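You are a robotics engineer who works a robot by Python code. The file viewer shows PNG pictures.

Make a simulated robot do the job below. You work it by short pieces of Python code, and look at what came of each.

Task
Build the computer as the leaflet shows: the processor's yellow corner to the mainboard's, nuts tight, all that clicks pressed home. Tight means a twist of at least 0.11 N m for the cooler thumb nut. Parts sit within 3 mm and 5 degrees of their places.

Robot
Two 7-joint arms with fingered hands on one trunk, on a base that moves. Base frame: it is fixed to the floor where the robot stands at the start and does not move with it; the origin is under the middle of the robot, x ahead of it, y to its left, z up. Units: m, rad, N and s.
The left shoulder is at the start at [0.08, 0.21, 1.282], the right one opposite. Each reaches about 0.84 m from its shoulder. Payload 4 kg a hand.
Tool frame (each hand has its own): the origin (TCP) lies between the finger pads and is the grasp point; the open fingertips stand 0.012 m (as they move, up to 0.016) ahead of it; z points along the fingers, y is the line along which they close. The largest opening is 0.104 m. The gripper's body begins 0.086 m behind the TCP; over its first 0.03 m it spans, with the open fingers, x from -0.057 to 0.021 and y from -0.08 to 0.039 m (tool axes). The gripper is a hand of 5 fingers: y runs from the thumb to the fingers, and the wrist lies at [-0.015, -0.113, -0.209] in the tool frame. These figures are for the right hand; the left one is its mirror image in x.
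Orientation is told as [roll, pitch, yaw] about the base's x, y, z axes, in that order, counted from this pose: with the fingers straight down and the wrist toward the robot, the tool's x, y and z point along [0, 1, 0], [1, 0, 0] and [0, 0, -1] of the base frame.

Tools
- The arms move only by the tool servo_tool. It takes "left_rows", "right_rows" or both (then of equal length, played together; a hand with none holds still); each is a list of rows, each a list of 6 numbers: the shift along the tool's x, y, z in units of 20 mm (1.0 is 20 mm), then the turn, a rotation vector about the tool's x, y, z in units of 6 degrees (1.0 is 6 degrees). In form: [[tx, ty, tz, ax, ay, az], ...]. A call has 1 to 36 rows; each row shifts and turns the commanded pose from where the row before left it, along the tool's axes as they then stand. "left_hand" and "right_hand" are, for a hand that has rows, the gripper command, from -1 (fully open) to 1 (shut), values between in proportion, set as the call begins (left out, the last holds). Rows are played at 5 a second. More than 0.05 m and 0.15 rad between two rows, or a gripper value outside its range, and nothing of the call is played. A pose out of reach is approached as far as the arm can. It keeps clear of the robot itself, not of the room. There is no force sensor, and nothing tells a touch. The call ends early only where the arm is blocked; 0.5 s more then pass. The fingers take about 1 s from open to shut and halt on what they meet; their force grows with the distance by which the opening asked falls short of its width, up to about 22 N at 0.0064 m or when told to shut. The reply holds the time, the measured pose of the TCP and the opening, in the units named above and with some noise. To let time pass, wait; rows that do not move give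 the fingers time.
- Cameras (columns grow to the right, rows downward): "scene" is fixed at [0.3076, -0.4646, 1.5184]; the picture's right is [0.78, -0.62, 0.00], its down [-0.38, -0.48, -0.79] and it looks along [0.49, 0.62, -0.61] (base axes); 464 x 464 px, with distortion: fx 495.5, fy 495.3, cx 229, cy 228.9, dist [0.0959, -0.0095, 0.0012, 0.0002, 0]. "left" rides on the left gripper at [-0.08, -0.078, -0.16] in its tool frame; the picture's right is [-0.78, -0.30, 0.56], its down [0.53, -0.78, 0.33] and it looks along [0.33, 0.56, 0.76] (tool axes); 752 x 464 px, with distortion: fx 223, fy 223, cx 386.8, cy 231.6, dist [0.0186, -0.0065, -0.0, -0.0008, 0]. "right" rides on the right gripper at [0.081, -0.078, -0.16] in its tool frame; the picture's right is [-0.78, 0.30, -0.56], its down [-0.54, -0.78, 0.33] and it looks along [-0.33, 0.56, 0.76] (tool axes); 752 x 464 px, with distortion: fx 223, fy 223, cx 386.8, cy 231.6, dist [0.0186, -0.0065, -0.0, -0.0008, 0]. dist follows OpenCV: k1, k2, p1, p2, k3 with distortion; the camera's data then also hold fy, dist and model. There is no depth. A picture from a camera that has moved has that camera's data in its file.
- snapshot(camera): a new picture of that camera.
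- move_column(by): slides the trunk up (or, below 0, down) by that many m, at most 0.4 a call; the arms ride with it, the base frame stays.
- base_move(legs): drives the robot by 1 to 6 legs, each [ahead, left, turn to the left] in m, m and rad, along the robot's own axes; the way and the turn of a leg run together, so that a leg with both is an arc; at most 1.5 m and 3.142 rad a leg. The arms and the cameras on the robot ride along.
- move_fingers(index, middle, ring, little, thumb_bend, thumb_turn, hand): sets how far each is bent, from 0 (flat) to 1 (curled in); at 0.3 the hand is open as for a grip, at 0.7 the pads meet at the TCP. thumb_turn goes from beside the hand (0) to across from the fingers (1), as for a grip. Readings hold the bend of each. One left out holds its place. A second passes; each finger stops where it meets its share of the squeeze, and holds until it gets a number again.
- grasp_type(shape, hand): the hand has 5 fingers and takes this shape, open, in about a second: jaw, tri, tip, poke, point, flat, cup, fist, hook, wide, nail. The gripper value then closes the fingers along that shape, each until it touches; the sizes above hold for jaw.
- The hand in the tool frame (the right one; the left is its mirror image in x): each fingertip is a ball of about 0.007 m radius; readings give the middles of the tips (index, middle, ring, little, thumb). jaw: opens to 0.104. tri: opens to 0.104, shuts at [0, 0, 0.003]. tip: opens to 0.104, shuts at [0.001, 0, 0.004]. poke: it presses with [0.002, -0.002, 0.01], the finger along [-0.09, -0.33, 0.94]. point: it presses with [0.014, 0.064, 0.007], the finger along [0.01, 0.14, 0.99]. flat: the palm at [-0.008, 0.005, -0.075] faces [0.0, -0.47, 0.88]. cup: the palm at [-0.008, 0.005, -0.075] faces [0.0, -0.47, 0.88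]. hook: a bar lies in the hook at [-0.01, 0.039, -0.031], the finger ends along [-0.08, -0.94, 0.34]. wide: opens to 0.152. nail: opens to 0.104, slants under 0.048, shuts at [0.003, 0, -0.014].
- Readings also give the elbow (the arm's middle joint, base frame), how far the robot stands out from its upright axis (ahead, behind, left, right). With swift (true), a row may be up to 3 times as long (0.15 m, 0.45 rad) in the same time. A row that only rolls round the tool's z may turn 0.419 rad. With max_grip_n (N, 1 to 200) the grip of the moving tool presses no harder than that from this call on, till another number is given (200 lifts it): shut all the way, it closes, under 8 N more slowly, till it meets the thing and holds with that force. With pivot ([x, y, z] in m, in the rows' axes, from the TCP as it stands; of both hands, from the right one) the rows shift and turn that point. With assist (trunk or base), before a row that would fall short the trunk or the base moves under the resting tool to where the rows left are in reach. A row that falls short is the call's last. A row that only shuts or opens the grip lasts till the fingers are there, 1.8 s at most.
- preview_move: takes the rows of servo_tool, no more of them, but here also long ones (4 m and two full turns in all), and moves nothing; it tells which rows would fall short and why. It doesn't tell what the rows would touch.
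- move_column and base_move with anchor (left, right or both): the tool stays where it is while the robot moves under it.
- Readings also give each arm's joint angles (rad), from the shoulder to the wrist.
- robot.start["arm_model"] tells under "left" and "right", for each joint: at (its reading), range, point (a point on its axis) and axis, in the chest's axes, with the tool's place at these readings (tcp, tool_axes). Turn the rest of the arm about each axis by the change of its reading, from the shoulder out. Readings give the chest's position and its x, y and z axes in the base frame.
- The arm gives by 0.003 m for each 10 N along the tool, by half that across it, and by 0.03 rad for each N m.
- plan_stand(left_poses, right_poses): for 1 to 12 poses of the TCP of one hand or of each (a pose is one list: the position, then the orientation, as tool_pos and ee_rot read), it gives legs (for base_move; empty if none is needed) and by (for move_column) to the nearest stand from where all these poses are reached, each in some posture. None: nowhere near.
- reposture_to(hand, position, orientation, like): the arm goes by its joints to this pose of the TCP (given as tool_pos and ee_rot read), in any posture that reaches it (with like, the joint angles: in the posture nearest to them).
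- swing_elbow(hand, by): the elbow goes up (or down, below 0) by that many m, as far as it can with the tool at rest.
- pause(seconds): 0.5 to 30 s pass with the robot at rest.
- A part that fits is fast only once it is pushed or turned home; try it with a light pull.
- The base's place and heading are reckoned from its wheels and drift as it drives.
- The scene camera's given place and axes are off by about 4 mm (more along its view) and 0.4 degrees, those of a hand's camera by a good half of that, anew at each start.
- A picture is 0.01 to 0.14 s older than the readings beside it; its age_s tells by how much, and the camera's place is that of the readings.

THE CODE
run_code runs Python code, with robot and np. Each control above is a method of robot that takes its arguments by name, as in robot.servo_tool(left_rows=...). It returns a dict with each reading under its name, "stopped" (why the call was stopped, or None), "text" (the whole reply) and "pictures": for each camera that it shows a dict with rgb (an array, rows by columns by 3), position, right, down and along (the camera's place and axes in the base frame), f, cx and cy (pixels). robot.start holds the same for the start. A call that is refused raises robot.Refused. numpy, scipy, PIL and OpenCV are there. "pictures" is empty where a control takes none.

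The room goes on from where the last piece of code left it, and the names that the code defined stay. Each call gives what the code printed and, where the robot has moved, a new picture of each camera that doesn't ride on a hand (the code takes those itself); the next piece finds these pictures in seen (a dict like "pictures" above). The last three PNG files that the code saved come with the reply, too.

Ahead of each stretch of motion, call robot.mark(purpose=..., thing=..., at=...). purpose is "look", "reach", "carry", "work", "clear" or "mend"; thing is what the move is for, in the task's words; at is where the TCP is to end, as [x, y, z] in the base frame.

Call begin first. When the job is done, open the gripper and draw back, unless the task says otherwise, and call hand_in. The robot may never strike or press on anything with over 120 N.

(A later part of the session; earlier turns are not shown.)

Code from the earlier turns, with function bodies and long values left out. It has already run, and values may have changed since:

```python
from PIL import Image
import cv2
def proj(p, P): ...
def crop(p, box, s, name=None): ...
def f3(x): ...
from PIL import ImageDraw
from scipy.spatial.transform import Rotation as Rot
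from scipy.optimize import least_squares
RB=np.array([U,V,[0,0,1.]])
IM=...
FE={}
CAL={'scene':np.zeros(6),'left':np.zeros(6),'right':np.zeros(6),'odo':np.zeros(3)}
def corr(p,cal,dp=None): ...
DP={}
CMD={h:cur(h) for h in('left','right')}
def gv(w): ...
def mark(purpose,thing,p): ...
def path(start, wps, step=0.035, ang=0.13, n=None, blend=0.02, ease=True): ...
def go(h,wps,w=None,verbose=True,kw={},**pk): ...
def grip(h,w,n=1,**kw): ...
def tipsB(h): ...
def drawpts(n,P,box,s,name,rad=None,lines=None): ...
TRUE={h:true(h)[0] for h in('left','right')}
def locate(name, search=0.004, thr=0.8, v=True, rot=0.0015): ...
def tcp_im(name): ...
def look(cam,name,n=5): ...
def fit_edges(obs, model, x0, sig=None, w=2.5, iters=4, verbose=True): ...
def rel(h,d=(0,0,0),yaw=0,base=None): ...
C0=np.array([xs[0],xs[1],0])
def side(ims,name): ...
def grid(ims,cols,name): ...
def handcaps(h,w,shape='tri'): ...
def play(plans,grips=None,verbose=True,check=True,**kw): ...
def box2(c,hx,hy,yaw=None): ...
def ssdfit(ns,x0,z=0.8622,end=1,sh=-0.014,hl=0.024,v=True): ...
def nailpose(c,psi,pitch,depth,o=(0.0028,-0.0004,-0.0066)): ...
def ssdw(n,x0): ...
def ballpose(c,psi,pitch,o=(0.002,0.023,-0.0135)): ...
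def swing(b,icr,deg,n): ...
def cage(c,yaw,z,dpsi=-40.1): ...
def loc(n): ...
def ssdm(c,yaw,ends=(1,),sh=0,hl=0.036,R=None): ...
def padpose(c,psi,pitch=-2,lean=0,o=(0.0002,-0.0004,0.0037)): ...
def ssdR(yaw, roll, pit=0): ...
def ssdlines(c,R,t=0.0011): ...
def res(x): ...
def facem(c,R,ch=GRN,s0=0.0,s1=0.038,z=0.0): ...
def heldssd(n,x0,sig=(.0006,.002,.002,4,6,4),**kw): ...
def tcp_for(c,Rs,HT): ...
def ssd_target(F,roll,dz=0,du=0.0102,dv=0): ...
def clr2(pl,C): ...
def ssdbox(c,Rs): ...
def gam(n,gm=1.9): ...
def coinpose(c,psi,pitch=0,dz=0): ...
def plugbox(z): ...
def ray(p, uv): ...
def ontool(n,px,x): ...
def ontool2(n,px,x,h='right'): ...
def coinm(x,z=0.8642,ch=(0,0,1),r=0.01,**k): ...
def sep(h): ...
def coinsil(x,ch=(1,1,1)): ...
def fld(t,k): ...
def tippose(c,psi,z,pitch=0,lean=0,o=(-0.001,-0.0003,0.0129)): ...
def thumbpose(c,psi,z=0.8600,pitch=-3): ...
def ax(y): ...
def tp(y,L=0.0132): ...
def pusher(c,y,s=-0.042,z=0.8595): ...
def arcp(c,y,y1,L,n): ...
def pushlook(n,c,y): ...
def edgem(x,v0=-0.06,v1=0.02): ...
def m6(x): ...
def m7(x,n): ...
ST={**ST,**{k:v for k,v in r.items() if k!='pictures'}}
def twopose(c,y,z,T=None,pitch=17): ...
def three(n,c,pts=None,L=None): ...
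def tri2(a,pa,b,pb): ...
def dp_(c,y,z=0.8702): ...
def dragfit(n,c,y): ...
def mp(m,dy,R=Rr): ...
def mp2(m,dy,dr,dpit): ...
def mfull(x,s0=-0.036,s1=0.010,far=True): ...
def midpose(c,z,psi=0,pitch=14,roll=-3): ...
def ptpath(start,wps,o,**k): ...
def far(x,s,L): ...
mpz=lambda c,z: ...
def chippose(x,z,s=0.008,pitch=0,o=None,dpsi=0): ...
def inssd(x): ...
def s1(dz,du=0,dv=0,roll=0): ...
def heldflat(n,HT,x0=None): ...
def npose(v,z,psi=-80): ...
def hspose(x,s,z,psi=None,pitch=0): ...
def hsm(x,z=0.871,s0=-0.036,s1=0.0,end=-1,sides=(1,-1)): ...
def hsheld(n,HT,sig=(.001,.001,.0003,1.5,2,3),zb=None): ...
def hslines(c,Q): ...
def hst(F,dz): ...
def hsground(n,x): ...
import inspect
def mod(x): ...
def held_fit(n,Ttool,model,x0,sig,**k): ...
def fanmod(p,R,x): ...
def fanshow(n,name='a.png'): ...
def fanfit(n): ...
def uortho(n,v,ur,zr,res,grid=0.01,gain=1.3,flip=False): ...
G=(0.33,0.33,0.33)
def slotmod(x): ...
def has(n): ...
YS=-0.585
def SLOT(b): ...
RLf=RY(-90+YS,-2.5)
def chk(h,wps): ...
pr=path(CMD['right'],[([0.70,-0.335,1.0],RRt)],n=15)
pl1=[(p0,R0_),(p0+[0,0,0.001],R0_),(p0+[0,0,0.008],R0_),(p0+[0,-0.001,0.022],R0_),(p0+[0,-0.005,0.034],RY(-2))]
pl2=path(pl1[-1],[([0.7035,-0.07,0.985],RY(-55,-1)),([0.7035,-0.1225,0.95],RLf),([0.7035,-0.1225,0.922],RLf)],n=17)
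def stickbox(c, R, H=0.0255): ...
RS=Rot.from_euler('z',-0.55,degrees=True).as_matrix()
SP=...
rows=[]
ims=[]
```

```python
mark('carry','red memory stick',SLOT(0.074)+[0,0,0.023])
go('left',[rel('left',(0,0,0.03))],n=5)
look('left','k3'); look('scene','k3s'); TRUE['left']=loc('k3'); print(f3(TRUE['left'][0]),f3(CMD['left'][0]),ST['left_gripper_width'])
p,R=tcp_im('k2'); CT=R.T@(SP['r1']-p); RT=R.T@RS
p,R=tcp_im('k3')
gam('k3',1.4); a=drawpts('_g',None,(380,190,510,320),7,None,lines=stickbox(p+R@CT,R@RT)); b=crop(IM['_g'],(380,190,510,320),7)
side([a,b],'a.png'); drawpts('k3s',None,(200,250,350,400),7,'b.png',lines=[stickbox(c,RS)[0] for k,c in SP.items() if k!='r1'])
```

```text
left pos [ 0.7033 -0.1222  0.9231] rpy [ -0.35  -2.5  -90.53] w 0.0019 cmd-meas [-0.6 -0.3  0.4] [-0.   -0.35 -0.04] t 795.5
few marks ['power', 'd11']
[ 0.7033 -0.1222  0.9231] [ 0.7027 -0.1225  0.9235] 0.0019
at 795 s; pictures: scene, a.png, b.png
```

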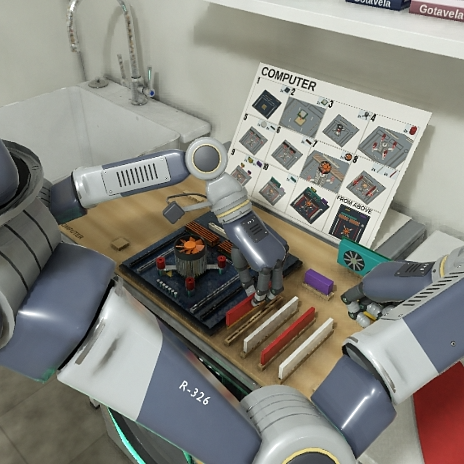

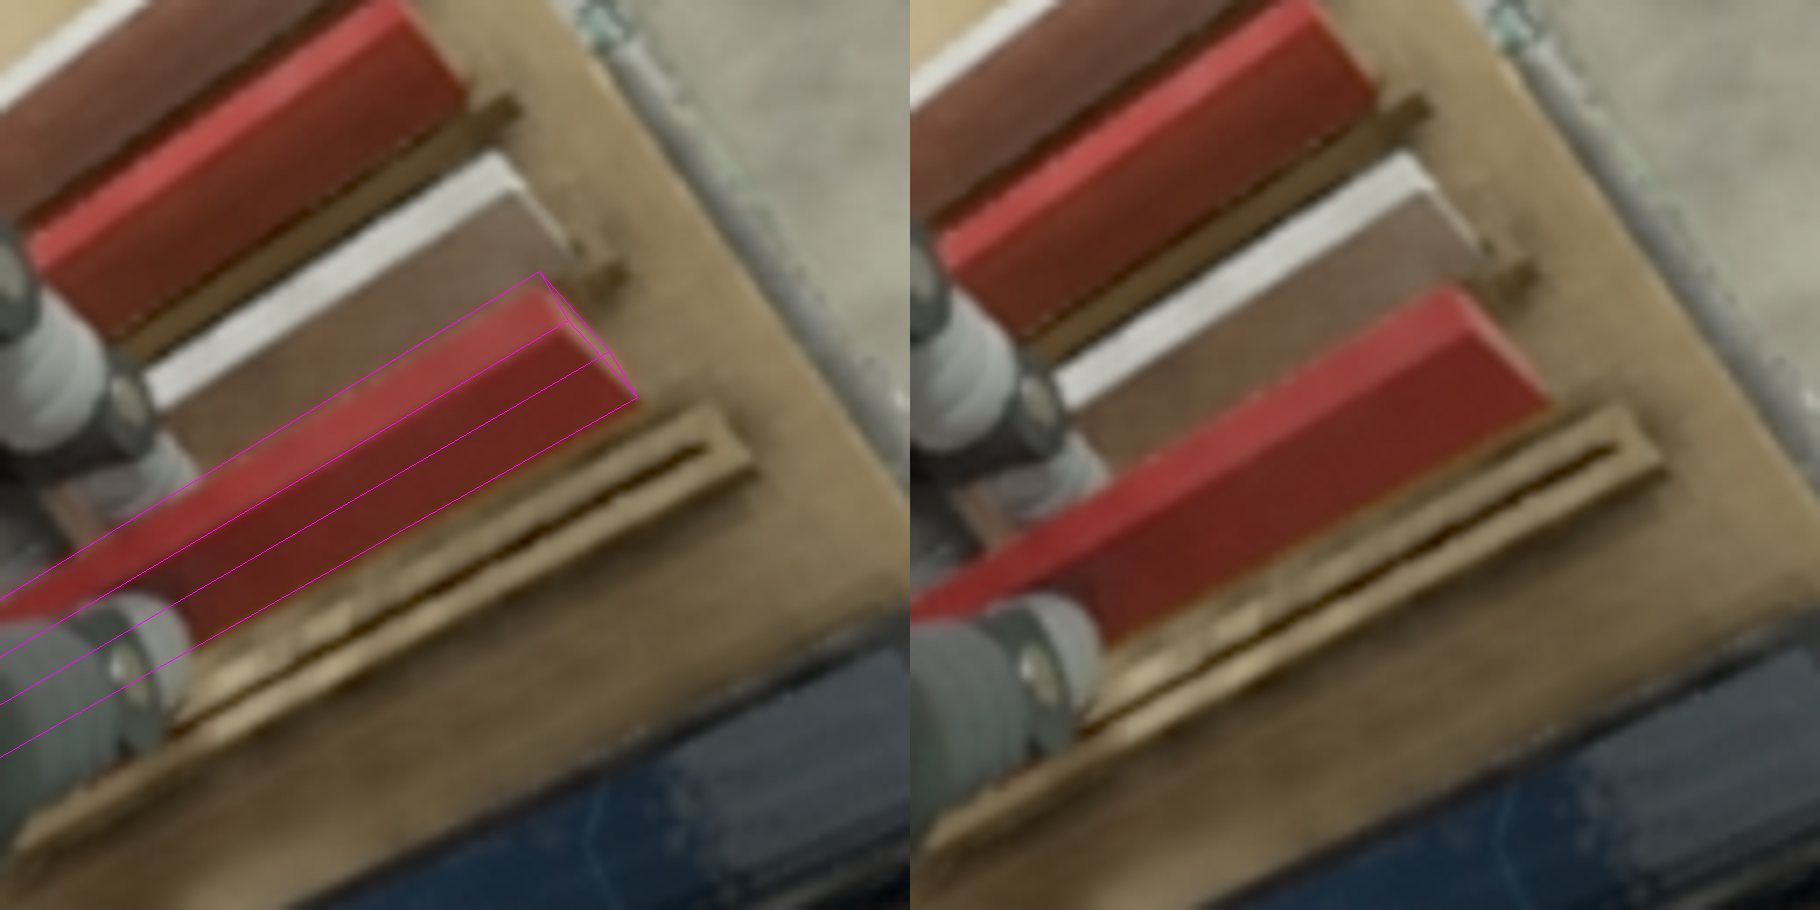

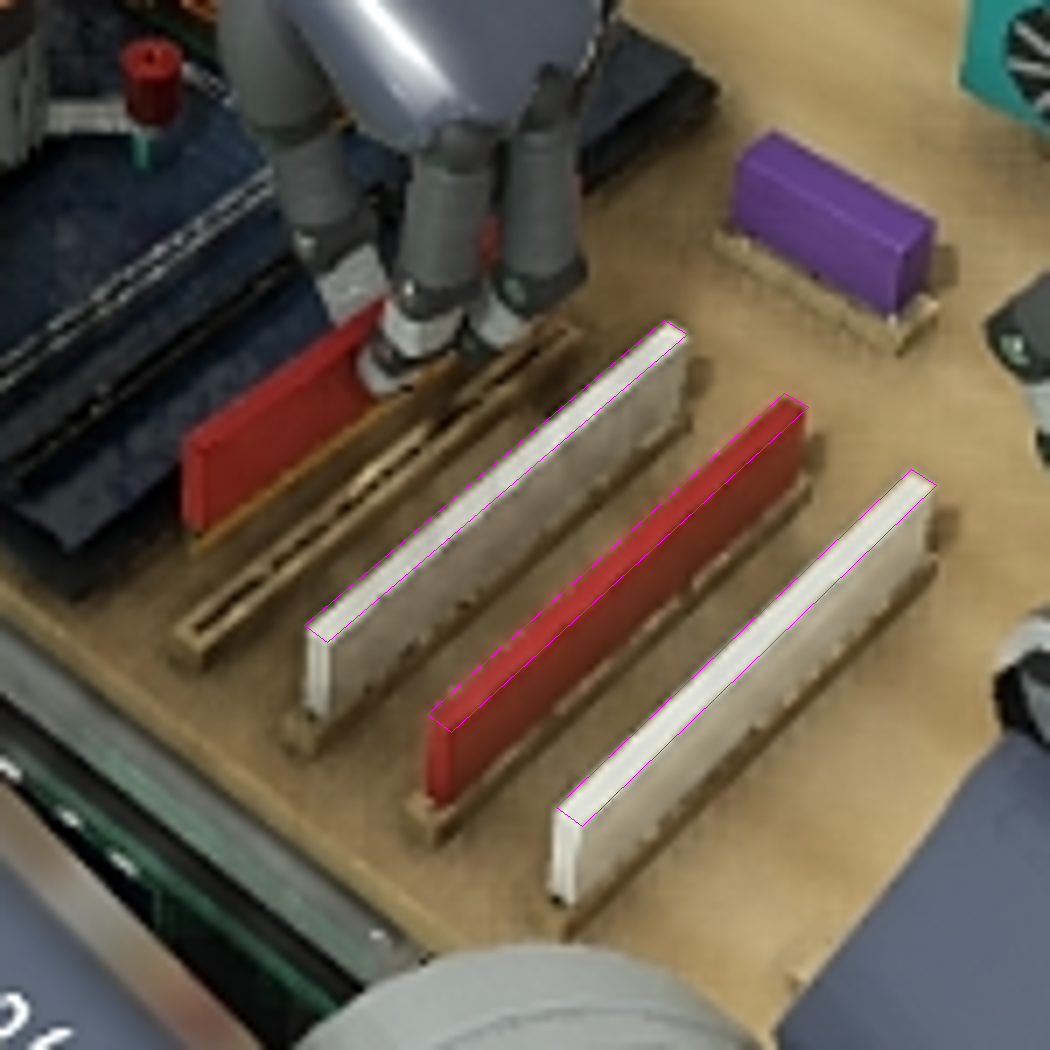

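```python
look('right','k3r'); 
RED=(0.7,-0.7,0); BR=(0.6,0.2,0.2)
HL,HT_,HH=0.0662,0.0035,0.0255
def stick_edges(c,R,sg,col,only=None,a1=-0.018):
    # sg: +1 if the camera is on the +v side
    P=lambda a,b,z: c+R@np.array([a,b*sg,z]); D=lambda a,b,z: R@np.array([a,b*sg,z]); o=((only,) if only else ())
    ch=RED if col=='r' else G
    E=[(P(-0.063,-HT_,0),P(a1,-HT_,0),ch,D(0,-1,0))+o,
       (P(-0.063,HT_,0),P(a1+0.004,HT_,0),BR,D(0,1,0))+o,
       (P(-0.063,HT_,-HH),P(a1+0.002,HT_,-HH),ch,D(0,0,-1))+o,
       (P(-HL,HT_,-0.003),P(-HL,HT_,-HH+0.003),(-0.2,-0.4,-0.4),D(-1,0,0))+o,
       (P(-HL,-HT_*0.7,0),P(-HL,HT_*0.5,0),ch,D(-1,0,0))+o]
    return E
def spose(c,R,x): return c+R@np.array(x[:3])*1e-3, R@Rot.from_rotvec(np.radians(x[3:6])).as_matrix()
for n in('k0','k1','k2'):
    x=fit_edges([n],lambda x:stick_edges(*spose(SP['r1'],RS,x),1,'r'),np.zeros(6),sig=[1,1,.05,2,.5,1.5],w=2)
p,R=tcp_im('k3'); c3,R3=p+R@CT,R@RT
x=fit_edges(['k3'],lambda x:stick_edges(*spose(c3,R3,x),1,'r'),np.zeros(6),sig=[1,1,.05,2,.5,1.5],w=2.5)
gam('k3',1.4); a=drawpts('_g',None,(380,190,510,320),7,None,lines=stickbox(*spose(c3,R3,x)))
w=proj(IM['k3r'],c3)[0].astype(int); gam('k3r',1.4); b=drawpts('_g',None,(w[0]-65,w[1]-65,w[0]+65,w[1]+65),7,None,lines=stickbox(*spose(c3,R3,x)))
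side([a,b],'a.png'); drawpts('k3s',None,(210,280,310,360),12,'b.png',lines=stickbox(*spose(c3,R3,x))+[stickbox(c,RS)[0] for k,c in SP.items() if k!='r1'])
```

```text
fit [ 0.5736  0.2843 -0.0048  0.9314 -0.4801 -0.0658] sd [0.1437 0.1356 0.05   0.2101 0.4585 0.2701] n 80 rms 0.2308
fit [ 0.2767  0.2584 -0.0068  0.8619 -0.5451  0.0945] sd [0.1077 0.1234 0.05   0.2067 0.4214 0.2795] n 86 rms 0.2052
fit [ 0.3532 -0.5743 -0.0052  1.2869 -0.459   0.5663] sd [0.0997 0.1161 0.05   0.1903 0.4085 0.2698] n 90 rms 0.1774
fit [ 0.1631 -0.2741 -0.0064  2.3273 -0.4455 -0.5746] sd [0.1068 0.1164 0.05   0.1903 0.4244 0.278 ] n 91 rms 0.204
at 795 s; pictures: a.png, b.png
```

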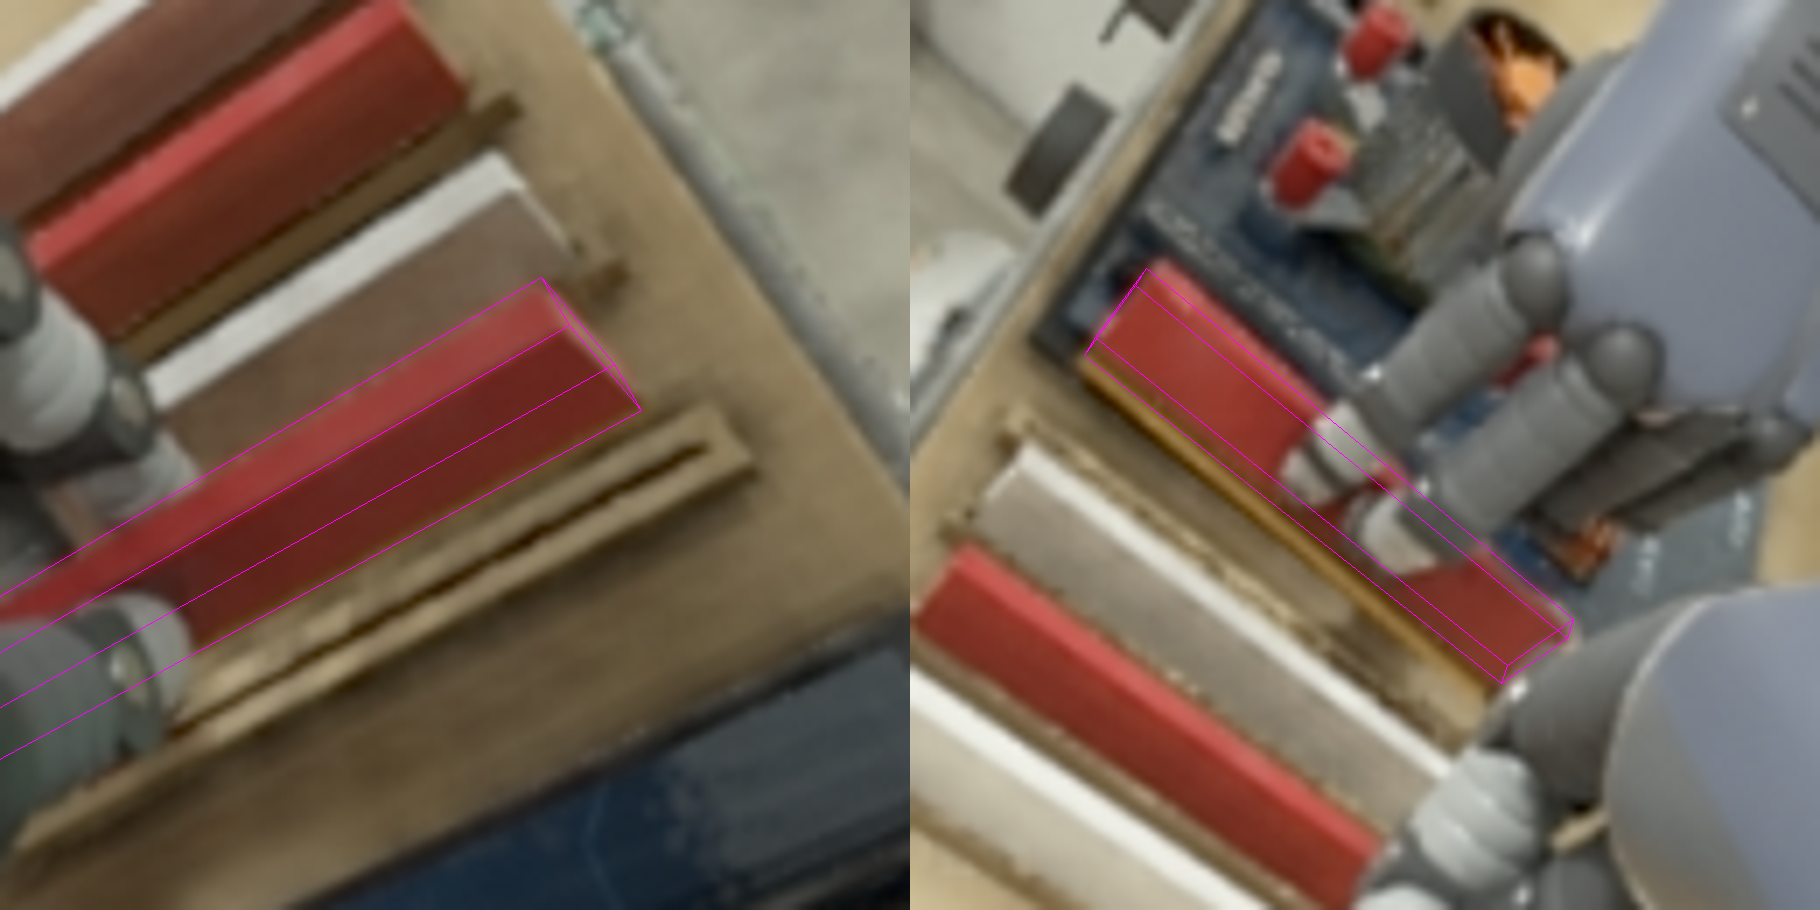

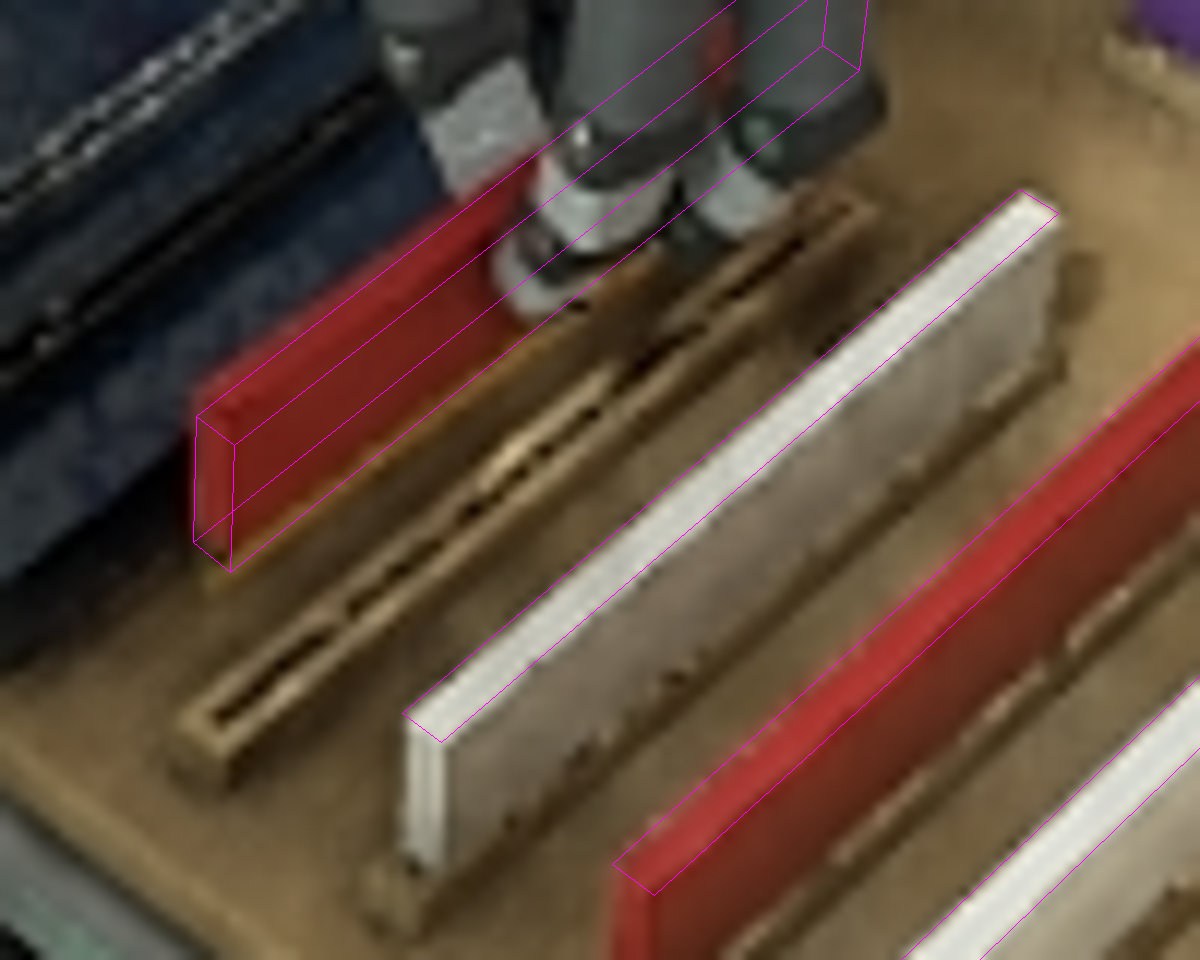

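```python
import types
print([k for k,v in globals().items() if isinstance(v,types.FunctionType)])
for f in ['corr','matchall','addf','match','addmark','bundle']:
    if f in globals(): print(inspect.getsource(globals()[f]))
print({k:(f3(F['X']).tolist(),len(F['obs'])) for k,F in FE.items() if not k.startswith('lf') and 'gone' not in F})
print(locate('k3r'))
```

```text
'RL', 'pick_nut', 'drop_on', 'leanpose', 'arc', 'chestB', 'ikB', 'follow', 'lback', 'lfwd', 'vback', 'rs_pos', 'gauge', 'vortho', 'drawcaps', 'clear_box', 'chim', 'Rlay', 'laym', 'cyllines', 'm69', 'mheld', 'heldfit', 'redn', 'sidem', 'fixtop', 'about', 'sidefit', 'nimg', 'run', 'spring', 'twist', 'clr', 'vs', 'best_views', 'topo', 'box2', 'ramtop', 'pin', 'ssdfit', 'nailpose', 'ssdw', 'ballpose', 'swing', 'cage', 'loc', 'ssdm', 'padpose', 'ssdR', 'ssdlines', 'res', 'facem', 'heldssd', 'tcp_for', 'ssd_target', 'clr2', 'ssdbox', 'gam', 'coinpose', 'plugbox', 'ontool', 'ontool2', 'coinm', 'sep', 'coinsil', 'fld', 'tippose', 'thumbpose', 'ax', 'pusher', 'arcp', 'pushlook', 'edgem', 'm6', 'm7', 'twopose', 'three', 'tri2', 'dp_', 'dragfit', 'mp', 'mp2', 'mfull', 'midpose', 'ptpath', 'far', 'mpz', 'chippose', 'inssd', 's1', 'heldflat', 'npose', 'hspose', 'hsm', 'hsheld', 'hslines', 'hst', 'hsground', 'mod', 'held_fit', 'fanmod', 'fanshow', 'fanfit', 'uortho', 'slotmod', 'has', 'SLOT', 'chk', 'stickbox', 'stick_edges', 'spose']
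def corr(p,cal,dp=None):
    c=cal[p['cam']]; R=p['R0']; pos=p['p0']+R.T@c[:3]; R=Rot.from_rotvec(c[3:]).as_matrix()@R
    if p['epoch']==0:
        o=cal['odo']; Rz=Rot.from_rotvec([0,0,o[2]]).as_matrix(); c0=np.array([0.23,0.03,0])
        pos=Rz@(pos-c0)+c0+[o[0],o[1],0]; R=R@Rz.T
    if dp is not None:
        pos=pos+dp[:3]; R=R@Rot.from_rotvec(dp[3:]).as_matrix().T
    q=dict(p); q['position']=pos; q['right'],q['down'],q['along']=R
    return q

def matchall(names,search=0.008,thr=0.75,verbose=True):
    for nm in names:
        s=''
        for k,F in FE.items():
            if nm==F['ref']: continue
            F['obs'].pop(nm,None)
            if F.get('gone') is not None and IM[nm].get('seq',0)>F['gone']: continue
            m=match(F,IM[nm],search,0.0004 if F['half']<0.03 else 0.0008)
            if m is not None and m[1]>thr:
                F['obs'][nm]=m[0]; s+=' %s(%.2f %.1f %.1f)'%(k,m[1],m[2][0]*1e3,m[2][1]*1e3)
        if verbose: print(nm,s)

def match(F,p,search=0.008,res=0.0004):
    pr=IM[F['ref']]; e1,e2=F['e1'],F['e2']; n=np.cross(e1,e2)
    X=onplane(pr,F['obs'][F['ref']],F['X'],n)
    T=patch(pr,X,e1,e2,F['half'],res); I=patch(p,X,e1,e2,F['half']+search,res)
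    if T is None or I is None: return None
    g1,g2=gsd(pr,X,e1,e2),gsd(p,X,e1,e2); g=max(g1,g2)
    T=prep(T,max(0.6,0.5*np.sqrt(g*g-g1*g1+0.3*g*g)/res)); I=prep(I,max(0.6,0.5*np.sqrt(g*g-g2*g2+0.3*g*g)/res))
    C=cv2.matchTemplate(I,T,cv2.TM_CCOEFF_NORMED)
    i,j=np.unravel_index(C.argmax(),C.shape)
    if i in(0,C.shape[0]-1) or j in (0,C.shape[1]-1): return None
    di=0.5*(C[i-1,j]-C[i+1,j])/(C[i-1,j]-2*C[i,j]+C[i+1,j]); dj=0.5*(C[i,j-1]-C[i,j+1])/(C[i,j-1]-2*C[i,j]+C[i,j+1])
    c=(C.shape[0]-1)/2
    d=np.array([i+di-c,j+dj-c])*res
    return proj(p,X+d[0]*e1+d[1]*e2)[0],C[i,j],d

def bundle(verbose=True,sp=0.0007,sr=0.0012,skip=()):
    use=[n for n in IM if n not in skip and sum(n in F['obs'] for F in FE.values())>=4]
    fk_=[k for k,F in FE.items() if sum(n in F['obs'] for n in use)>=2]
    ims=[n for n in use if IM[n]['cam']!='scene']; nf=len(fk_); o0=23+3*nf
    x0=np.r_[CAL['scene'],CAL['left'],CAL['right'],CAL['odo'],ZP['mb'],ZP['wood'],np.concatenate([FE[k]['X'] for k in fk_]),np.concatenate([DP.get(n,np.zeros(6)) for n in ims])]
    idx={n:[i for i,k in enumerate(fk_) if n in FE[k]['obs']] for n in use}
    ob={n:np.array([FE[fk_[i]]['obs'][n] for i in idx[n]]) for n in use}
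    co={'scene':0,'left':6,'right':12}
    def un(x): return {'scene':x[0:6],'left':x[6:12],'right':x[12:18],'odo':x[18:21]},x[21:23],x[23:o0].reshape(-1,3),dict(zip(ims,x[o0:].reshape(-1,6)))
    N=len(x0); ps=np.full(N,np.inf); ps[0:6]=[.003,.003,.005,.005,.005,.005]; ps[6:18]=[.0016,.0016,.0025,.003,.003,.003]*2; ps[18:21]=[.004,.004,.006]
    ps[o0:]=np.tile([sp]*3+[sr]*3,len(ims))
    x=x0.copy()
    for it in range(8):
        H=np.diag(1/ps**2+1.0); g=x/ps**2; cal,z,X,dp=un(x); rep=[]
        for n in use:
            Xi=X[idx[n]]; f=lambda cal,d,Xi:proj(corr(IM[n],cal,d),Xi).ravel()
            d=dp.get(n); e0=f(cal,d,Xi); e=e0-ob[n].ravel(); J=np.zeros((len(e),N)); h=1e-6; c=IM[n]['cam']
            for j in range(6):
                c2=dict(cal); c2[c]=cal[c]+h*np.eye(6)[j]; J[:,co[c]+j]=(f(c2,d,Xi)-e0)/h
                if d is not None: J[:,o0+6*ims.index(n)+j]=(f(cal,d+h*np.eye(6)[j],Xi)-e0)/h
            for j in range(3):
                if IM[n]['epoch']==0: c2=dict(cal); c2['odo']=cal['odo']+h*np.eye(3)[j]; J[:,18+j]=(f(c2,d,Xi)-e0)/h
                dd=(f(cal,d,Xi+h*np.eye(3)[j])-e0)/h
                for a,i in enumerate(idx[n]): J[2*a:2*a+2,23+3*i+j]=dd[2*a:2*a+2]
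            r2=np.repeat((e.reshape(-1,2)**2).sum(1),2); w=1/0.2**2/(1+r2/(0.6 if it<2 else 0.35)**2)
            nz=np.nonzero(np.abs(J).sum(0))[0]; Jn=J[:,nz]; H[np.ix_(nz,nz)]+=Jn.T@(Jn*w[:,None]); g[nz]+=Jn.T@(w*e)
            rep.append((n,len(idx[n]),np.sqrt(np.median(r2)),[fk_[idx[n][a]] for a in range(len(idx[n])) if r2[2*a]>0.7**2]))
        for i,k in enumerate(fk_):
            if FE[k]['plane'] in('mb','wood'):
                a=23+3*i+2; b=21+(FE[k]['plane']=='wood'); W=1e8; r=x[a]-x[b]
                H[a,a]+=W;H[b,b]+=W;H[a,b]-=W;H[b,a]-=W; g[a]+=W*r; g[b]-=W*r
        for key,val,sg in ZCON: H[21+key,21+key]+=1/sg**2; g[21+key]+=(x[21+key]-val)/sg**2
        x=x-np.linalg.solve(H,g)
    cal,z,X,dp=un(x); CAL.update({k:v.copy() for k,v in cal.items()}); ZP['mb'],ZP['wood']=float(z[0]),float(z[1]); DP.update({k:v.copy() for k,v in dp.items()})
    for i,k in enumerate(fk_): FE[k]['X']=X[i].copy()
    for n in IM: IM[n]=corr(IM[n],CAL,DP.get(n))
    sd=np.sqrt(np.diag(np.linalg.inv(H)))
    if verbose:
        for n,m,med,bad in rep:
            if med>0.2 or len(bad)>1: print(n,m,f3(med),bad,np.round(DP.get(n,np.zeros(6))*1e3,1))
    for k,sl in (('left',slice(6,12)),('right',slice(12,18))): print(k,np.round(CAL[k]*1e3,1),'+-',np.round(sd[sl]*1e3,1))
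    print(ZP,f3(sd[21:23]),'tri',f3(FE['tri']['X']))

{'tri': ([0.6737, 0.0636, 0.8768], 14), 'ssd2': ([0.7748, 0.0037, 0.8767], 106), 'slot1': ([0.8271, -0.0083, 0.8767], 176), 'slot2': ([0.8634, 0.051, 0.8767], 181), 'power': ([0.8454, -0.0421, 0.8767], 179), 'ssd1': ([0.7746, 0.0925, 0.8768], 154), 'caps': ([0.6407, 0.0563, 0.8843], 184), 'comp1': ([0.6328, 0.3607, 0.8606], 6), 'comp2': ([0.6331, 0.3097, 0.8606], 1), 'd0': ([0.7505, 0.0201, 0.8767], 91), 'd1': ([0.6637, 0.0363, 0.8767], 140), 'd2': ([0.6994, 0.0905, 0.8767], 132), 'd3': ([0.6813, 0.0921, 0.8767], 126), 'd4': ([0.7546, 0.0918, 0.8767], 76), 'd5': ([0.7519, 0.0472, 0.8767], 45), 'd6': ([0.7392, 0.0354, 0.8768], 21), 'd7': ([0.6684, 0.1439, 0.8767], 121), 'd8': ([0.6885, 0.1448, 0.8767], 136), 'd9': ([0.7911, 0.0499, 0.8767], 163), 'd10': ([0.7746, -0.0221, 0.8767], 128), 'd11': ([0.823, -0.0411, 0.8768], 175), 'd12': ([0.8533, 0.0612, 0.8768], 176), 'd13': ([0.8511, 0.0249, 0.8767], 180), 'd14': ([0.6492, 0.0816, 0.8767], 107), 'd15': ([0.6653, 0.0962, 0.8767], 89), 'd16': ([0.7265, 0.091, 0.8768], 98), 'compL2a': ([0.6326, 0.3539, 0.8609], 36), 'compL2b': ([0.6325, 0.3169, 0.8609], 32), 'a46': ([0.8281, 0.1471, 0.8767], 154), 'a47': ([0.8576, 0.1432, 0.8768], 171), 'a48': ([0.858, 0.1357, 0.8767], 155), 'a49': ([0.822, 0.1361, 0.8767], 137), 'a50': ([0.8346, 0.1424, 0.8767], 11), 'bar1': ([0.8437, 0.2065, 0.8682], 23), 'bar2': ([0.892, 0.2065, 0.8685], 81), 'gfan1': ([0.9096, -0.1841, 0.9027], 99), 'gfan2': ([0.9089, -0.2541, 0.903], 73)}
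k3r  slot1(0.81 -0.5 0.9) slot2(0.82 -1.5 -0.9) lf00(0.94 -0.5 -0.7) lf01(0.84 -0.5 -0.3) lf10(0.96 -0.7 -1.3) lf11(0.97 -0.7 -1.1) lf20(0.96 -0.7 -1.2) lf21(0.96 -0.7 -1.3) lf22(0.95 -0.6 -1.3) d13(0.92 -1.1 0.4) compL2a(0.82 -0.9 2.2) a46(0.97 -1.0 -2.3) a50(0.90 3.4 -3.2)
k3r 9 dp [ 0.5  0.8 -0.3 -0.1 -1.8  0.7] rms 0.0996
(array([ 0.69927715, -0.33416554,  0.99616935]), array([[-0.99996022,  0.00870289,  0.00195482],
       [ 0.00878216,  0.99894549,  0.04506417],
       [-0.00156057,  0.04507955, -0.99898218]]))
at 795 s; pictures: none, as the robot has not moved
```

```python
def occl(n,X,caps):
    # X (N,3) hidden by spheres caps (M,4) as seen from camera n
    if caps is None or len(caps)==0: return np.zeros(len(X),bool)
    o=IM[n]['position']; D=X-o; L=np.linalg.norm(D,axis=1); D=D/L[:,None]; C=caps[:,:3]-o
    t=D@C.T; d2=(C**2).sum(1)[None]-t**2
    return ((d2<caps[:,3][None]**2)&(t>0)&(t<L[:,None]+0.02)).any(1)
def handsph(h,pose,w,m=0.002):
    C=handcaps(h,w); s=-1 if h=='left' else 1
    X=[(s*x,y,z,r) for x,y,z,r in((0,0.01,-0.09,0.026),(-0.025,0.01,-0.09,0.026),(0,-0.02,-0.11,0.03),(-0.025,-0.02,-0.11,0.03),(-0.015,-0.06,-0.15,0.04),(0.004,-0.045,-0.06,0.017),(0.004,-0.04,-0.08,0.021))]
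    C=np.r_[C,np.array(X)]; return np.c_[pose[0]+C[:,:3]@pose[1].T,C[:,3]+m]
def box_edges(n,c,R,lo,hi,ch,inner=True,skip=(),shr=0.0018):
    # edges of a box (local lo..hi about c) that camera n sees: (P0,P1,channel,outward)
    o=R.T@(IM[n]['position']-c); lo=np.array(lo); hi=np.array(hi); E=[]
    vis={(k,s):(o[k]>hi[k] if s>0 else o[k]<lo[k]) for k in range(3) for s in(-1,1)}
    for k in range(3):
        i,j=[m for m in range(3) if m!=k]
        for si in(-1,1):
            for sj in(-1,1):
                a,b=vis[(i,si)],vis[(j,sj)]
                if not(a or b) or (k,si,sj) in skip: continue
                P0=np.zeros(3); P0[i]=hi[i] if si>0 else lo[i]; P0[j]=hi[j] if sj>0 else lo[j]; P1=P0.copy(); P0[k]=lo[k]+shr; P1[k]=hi[k]-shr
                out=np.zeros(3)
                if a!=b: out[i]=si; out[j]=sj; E.append(((k,si,sj),P0,P1,ch,out))
                elif inner and j==2 and sj>0 and hi[k]-lo[k]>0.02: out[i]=si; out[2]=-1; E.append(((k,si,sj),P0,P1,BR,out))
    return E
def fit2(names,model,x0,sig,caps={},w=2.0,iters=4,cam=True,verbose=True,draw=None,thr=4):
    # model(x)-> list of (c,R) bodies;  model.edges(n,bodies)-> list of (body index,P0,P1,ch,out)
    nx=len(x0); X0=np.r_[x0,np.zeros(6*len(names))]; S=np.r_[sig,np.concatenate([[1e-5]*3+[.001]*3 if IM[n]['cam']=='scene' else [.001]*3+[.002]*3 for n in names])]
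    if not cam: S[nx:]=1e-7
    X=X0.copy()
    def cams(X): return {n:corr(IM[n],CAL,DP.get(n,np.zeros(6))+X[nx+6*i:nx+6*i+6]) for i,n in enumerate(names)}
    mk={n:[k for k,F in FE.items() if n in F['obs'] and len(F['obs'])>=3] for n in names}
    for it in range(iters):
        Bd=model['bodies'](X[:nx]); Cm=cams(X); M={n:[] for n in names}; ww=w if it<iters-2 else min(w,1.3)
        for n in names:
            p=Cm[n]
            for bi,P0,P1,ch,out in model['edges'](n,Bd):
                c,R=Bd[bi]; g=(p['rgb']@np.array(ch,float)).astype(np.float32); a,b=c+R@P0,c+R@P1
                L=np.linalg.norm(proj(p,a)-proj(p,b)); m=max(2,int(L/2)); ts=(np.arange(m)+.5)/m; Xs=a+(b-a)*ts[:,None]
                hid=occl(n,Xs,caps.get(n)); cs=proj(p,Xs); ds=proj(p,Xs+(b-a)*1e-3)-cs; os_=proj(p,Xs+1e-4*(R@out))-cs
                for t,c_,d,o_,hd in zip(ts,cs,ds,os_,hid):
                    if hd: continue
                    d=d/np.linalg.norm(d); nn=np.array([-d[1],d[0]]); nn=nn if nn@o_>0 else -nn
                    s=np.arange(-ww-0.5,ww+0.51,0.1); Wd=(c_+s[:,None]*nn).astype(np.float32)
                    if Wd.min()<1 or Wd[:,0].max()>g.shape[1]-2 or Wd[:,1].max()>g.shape[0]-2: continue
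                    v=np.mean([cv2.remap(g,(Wd[:,0]+o*d[0])[None].astype(np.float32),(Wd[:,1]+o*d[1])[None].astype(np.float32),cv2.INTER_CUBIC)[0] for o in(-.7,0,.7)],0)
                    dv=v[:-10]-v[10:]; i=dv.argmax()
                    if i in(0,len(dv)-1) or dv[i]<thr: continue
                    M[n].append(np.r_[bi,P0+(P1-P0)*t,c_+s[i+5]*nn,nn])
        M={n:np.array(m).reshape(-1,8) for n,m in M.items()}
        def res(X,raw=False):
            Bd=model['bodies'](X[:nx]); Cm=cams(X); r=[]; cs=np.array([b[0] for b in Bd]); Rs=np.array([b[1] for b in Bd]); per={}
            for n in names:
                m=M[n]
                if len(m):
                    bi=m[:,0].astype(int); P=cs[bi]+np.einsum('nij,nj->ni',Rs[bi],m[:,1:4]); e=((proj(Cm[n],P)-m[:,4:6])*m[:,6:8]).sum(1); per[n]=e; e=e/0.45; r.append(e/(1+e**2)**0.4)
                if mk[n] and cam:
                    e=(proj(Cm[n],np.array([FE[k]['X'] for k in mk[n]]))-np.array([FE[k]['obs'][n] for k in mk[n]])).ravel()/0.15; r.append(e/(1+(e/2.5)**2)**0.35)
            return per if raw else np.r_[np.concatenate(r),(X-X0)/S]
        s=least_squares(res,X,x_scale=S); X=s.x
    sd=np.sqrt(np.diag(np.linalg.inv(s.jac.T@s.jac))); per=res(X,True)
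    if verbose: print('fit',np.round(X[:nx],2),'sd',np.round(sd[:nx],2),{n:(len(e),round(float(np.median(np.abs(e))),2)) for n,e in per.items()})
    if cam:
        for i,n in enumerate(names): DP[n]=DP.get(n,np.zeros(6))+X[nx+6*i:nx+6*i+6]; IM[n]=corr(IM[n],CAL,DP[n])
    fit2.M=M; fit2.per=per
    return X[:nx]
SLO=np.array([-0.0662,-0.0034,-0.0255]); SHI=np.array([0.0662,0.0034,0])
RSL=Rot.from_euler('z',YS,degrees=True).as_matrix()
def slot_edges(bi,ends=True):
    E=[]
    for s in(-1,1):
        E.append((bi,np.array([-0.064,s*0.0038,0]),np.array([0.064,s*0.0038,0]),G,np.array([0,s,0.])))
        E.append((bi,np.array([-0.062,s*0.00135,0]),np.array([0.062,s*0.00135,0]),G,np.array([0,-s,0.])))
        E.append((bi,np.array([s*0.0700,-0.0025,0]),np.array([s*0.0700,0.0025,0]),G,np.array([s,0,0.])))
    return E
def top_edges(n,bi,c,R,col):
    return [(bi,)+e[1:] for e in box_edges(n,c,R,SLO,SHI,RED if col=='r' else (0,0.4,0.6)) if e[0][0]!=2 and e[0][2]>0 or e[0][0]==2]
rest=['w1','r2','w2']
def rb(x): return [(SP[k]+np.array(x[4*i:4*i+3])*1e-3,RS@Rot.from_euler('z',x[4*i+3],degrees=True).as_matrix()) for i,k in enumerate(rest)]+[(SLOT(-0.074),RSL)]
mdl={'bodies':rb,'edges':lambda n,B:sum([top_edges(n,i,*B[i],k[0]) for i,k in enumerate(rest)],[])+(slot_edges(3) if n[0]!='R' and IM[n]['cam']=='left' else [])}
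caps={n:np.r_[handsph('left',IM[n]['tcp']['left'],0.007 if n!='k0' else 0.017),handsph('right',IM[n]['tcp']['right'],0.02,0.006)] for n in['k0','k3','k3r','k3s','R31','R19','h10']}
x=fit2(['k0','k3','k3r','R31','R19','h10'],mdl,np.zeros(12),[1,1,1,.5]*3,caps=caps)
print([np.round(DP[n]*1e3,1) for n in('k0','k3','k3r')])
```

```text
fit [-0.03  0.05 -0.19  0.08 -0.4   0.09 -0.23 -0.04 -0.71 -0.1  -0.14  0.05] sd [0.09 0.09 0.14 0.03 0.09 0.11 0.15 0.03 0.12 0.12 0.16 0.03] {'k0': (512, 0.12), 'k3': (505, 0.12), 'k3r': (181, 0.18), 'R31': (655, 0.16), 'R19': (634, 0.11), 'h10': (1820, 0.5)}
[array([ 0.7,  0.3, -0.2, -0.9,  1.1,  1. ]), array([ 0.5,  0.5, -0.5, -5. , -2.5,  0.5]), array([-0.1,  0.4, -0.6,  0.1, -2.5,  0.6])]
at 795 s; pictures: none, as the robot has not moved
```

```python
SP={'r1':np.array([0.7038,-0.1228,0.8968]),'w1':np.array([0.7035,-0.15875,0.8968]),'r2':np.array([0.7031,-0.1947,0.8968]),'w2':np.array([0.7028,-0.2308,0.8968])}
RS=Rot.from_euler('z',-0.53,degrees=True).as_matrix()
def stickfit(names,c,R,col,rest=(),slots=(),seated=(),sig=(1.5,1.5,1.5,3,2,2),h='left',w=2.5,wh=0.007,x0=np.zeros(6),extra=None,**k):
    st=[(SP[q],RS,q[0]) for q in rest]+list(seated)
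    def bodies(x): return [spose(c,R,x)]+[(a,b) for a,b,_ in st]+[(SLOT(b),RSL) for b in slots]
    def edges(n,B):
        E=[(0,)+e[1:] for e in box_edges(n,*B[0],SLO,SHI,RED if col=='r' else (0,0.3,0.7))]
        for i,s in enumerate(st): E+=top_edges(n,1+i,*B[1+i],s[2])
        if IM[n]['cam']!='scene':
            for i in range(len(slots)): E+=slot_edges(1+len(st)+i)
        return E
    oh='right' if h=='left' else 'left'
    caps={n:np.r_[handsph(h,IM[n]['tcp'][h],wh),handsph(oh,IM[n]['tcp'][oh],0.02,0.006),np.array([[*C0[:2],z,0.031] for z in(0.895,0.91,0.925,0.935)])] for n in names}
    x=fit2(names,{'bodies':bodies,'edges':edges},np.array(x0,float),sig,caps=caps,w=w,**k); return spose(c,R,x)
def showst(names,c,R,name='a.png',size=620,extra=[]):
    ims=[]
    for n in names:
        L=stickbox(c,R); P=proj(IM[n],np.concatenate(L)); 
        if IM[n]['cam']!='scene' and np.linalg.norm(IM[n]['position']-c)<0.25: P=proj(IM[n],np.array([c+R@[-0.075,0,0],c+R@[-0.075,0,-0.04],c+R@[0.02,0,0],c+R@[0.02,0,-0.04]]))
        m=((P.max(0)+P.min(0))/2).astype(int); hw=int((P.max(0)-P.min(0)).max()/2)+8; s=max(1,size//(2*hw)); gam(n,1.4)
        im=drawpts('_g',None,(max(0,m[0]-hw),max(0,m[1]-hw),m[0]+hw,m[1]+hw),s,None,lines=L+extra); ims.append(im)
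    side(ims,name)
c,R=stickfit(['k3','k3r','k3s'],c3,R3,'r',rest=['w1','r2','w2'],slots=[-0.074],x0=[0,0,0,1,1.5,-1.5])
print(f3(c),np.round(Rot.from_matrix(R).as_euler('xyz',degrees=True),2))
showst(['k3','k3r','k3s'],c,R)
```

```text
fit [ 0.95  0.33  1.4   1.53  0.94 -1.54] sd [0.17 0.12 0.13 0.24 0.15 0.13] {'k3': (600, 0.11), 'k3r': (300, 0.19), 'k3s': (271, 0.2)}
[ 0.7047 -0.1217  0.9273] [ 1.57  0.98 -2.1 ]
at 795 s; pictures: a.png
```

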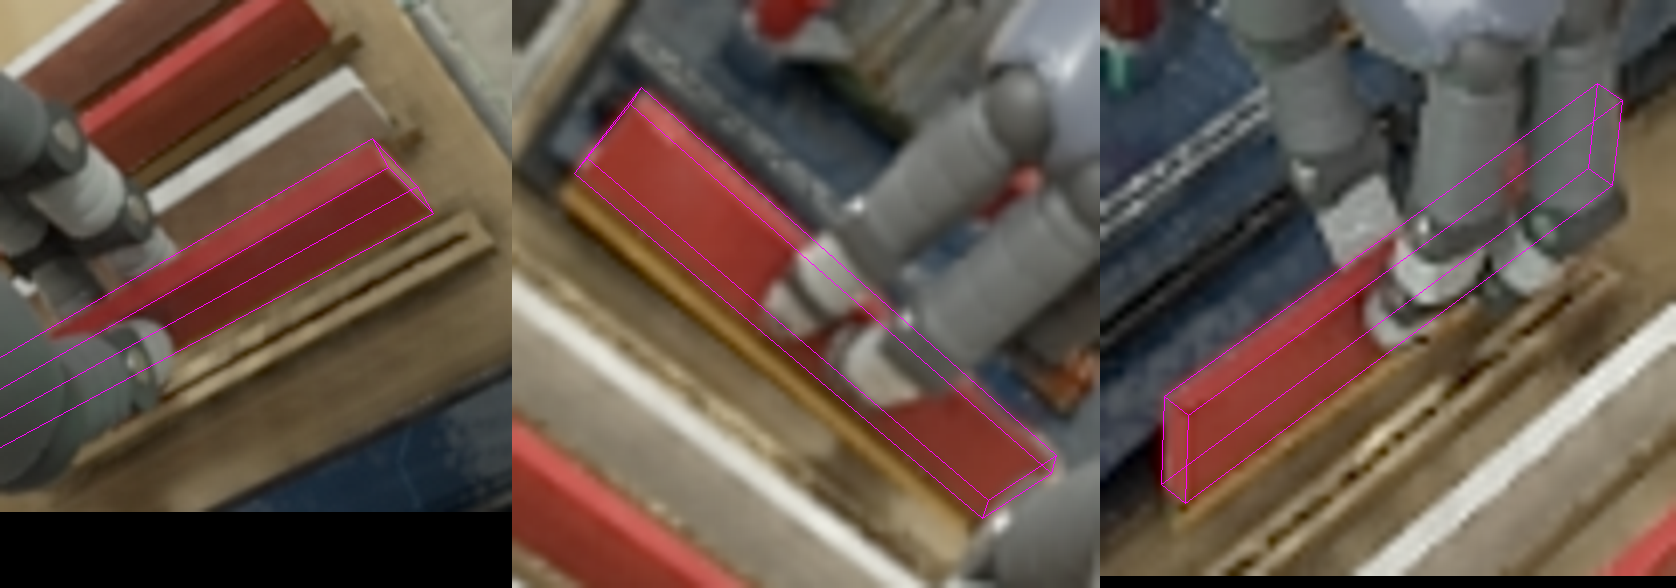

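```python
def stortho(n,c,R,b,res=0.0001,ar=(-0.075,0.075),zr=(-0.042,0.004)):
    p=IM[n]; A,Z=np.meshgrid(np.arange(ar[0],ar[1],res),np.arange(zr[1],zr[0],-res))
    w=proj(p,c+np.stack([A.ravel(),np.full(A.size,b),Z.ravel()],1)@R.T).reshape(*A.shape,2).astype(np.float32)
    a=cv2.remap(p['rgb'].astype(np.float32),w[...,0],w[...,1],cv2.INTER_CUBIC); im=Image.fromarray((255*(np.clip(a,0,255)/255)**(1/1.3)).astype(np.uint8)); d=ImageDraw.Draw(im,'RGBA')
    for g in np.arange(-0.04,0.001,0.005): y=(zr[1]-g)/res; d.line([(0,y),(im.width,y)],fill=(0,255,255,70)); d.text((2,y+1),'%.0f'%(g*1e3),fill=(255,255,0,255))
    for g in np.arange(-0.07,0.071,0.01): x=(g-ar[0])/res; d.line([(x,0),(x,im.height)],fill=(0,255,255,70)); d.text((x+2,2),'%.0f'%(g*1e3),fill=(255,255,0,255))
    return im
grid([stortho('k3r',c,R,-0.0008),stortho('k3s',c,R,-0.0008),stortho('k3',c,R,0.0008)],1,'a.png')
p,Rt=tcp_im('k3'); CT=Rt.T@(c-p); RT=Rt.T@R; print(f3(CT))
```

```text
[ 0.0004 -0.0004 -0.0042]
at 795 s; pictures: a.png
```

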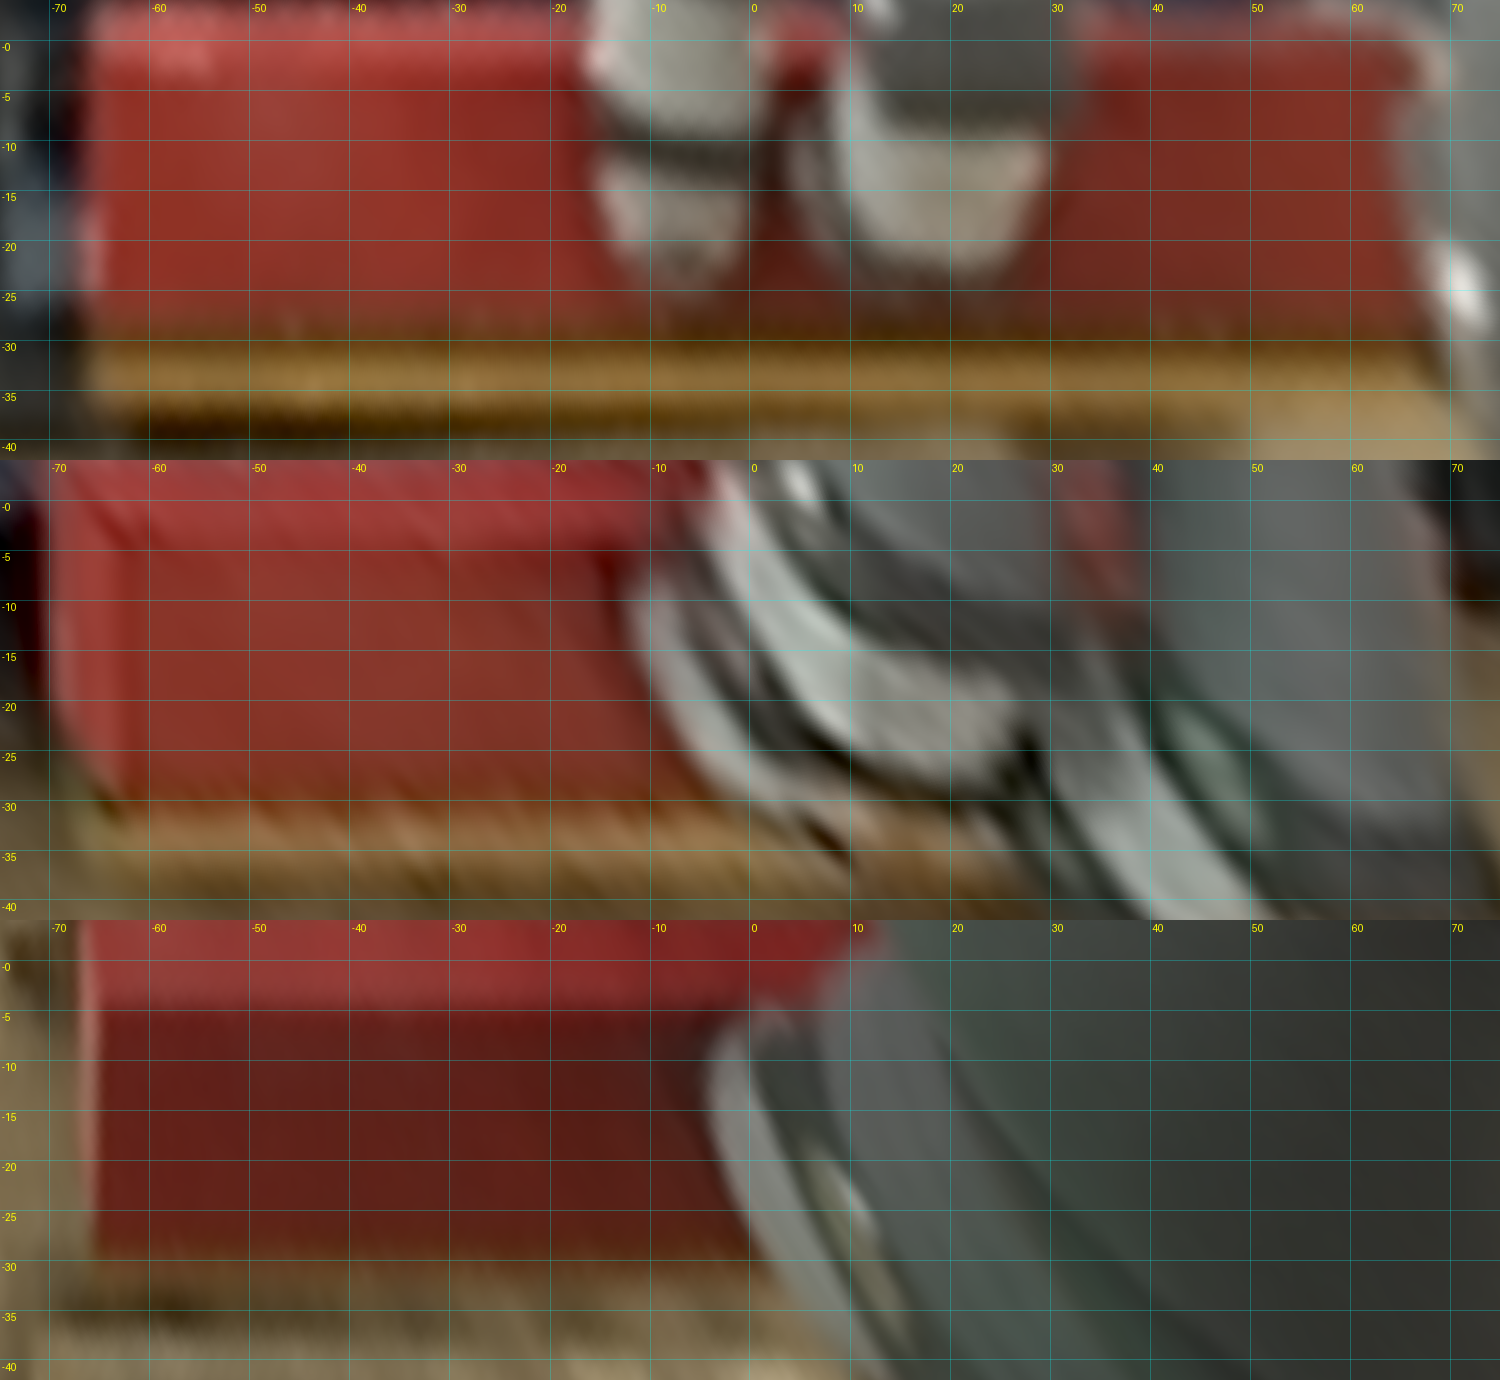

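```python
def sttarget(b,dz,CT,RT,du=0,dv=0):
    Rt=RSL@RT.T; c=SLOT(b)+[du,dv,0.036+dz]; return c-Rt@CT,Rt
# command offset (true - commanded) seen in the last free-air picture
pt,Rt_=tcp_im('k3'); print('true-cmd',np.round((pt-CMD['left'][0])*1e3,1),np.round(np.degrees(Rot.from_matrix(Rt_@CMD['left'][1].T).as_rotvec()),2))
pT,RTg=sttarget(0.074,0.004,CT,RT); print(f3(pT))
pl=path(CMD['left'],[([0.703,-0.10,0.975],RLf),([0.703,-0.03,0.997],RTg),([0.7035,0.085,0.997],RTg),(pT+[0,0.001,0.045],RTg),(pT,RTg)],blend=0.02)
for p_,R_ in pl:
    c_=p_+R_@CT; print(f3(p_),round(c_[2]-0.036,3),end=' | ')
play({'left':pl})
look('left','k4'); look('scene','k4s'); look('right','k4r'); TRUE['left']=loc('k4'); locate('k4r',v=False)
p,Rt=tcp_im('k4'); print('true-cmd',np.round((p-CMD['left'][0])*1e3,1),np.round(np.degrees(Rot.from_matrix(Rt@CMD['left'][1].T).as_rotvec()),2))
showst(['k4','k4r','k4s'],p+Rt@CT,Rt@RT,extra=[box2(SLOT(0.074),0.07,0.0038,YS)])
```

```text
true-cmd [ 1.6  0.2 -0.4] [-0.42  0.1   0.08]
[0.7038 0.1078 0.9193]
[ 0.7028 -0.118   0.9339] 0.902 | [ 0.7029 -0.1082  0.956 ] 0.924 | [ 0.703  -0.0885  0.9781] 0.946 | [ 0.703  -0.0579  0.9882] 0.956 | [ 0.703  -0.0266  0.9962] 0.964 | [0.7032 0.0056 0.997 ] 0.965 | [0.7033 0.0378 0.997 ] 0.965 | [0.7034 0.07   0.9968] 0.965 | [0.7036 0.0951 0.9828] 0.951 | [0.7038 0.108  0.9548] 0.923 | [0.7038 0.108  0.9307] 0.899 | [0.7038 0.1078 0.9193] 0.888 | left pos [0.7055 0.1079 0.9198] rpy [  0.44  -4.55 -89.14] w 0.0026 cmd-meas [-1.7 -0.1 -0.5] [ 0.04 -0.39  0.13] t 798.2
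true-cmd [ 0.9  0.1 -0.1] [-0.03  0.36 -0.07]
at 798 s; pictures: scene, a.png
```

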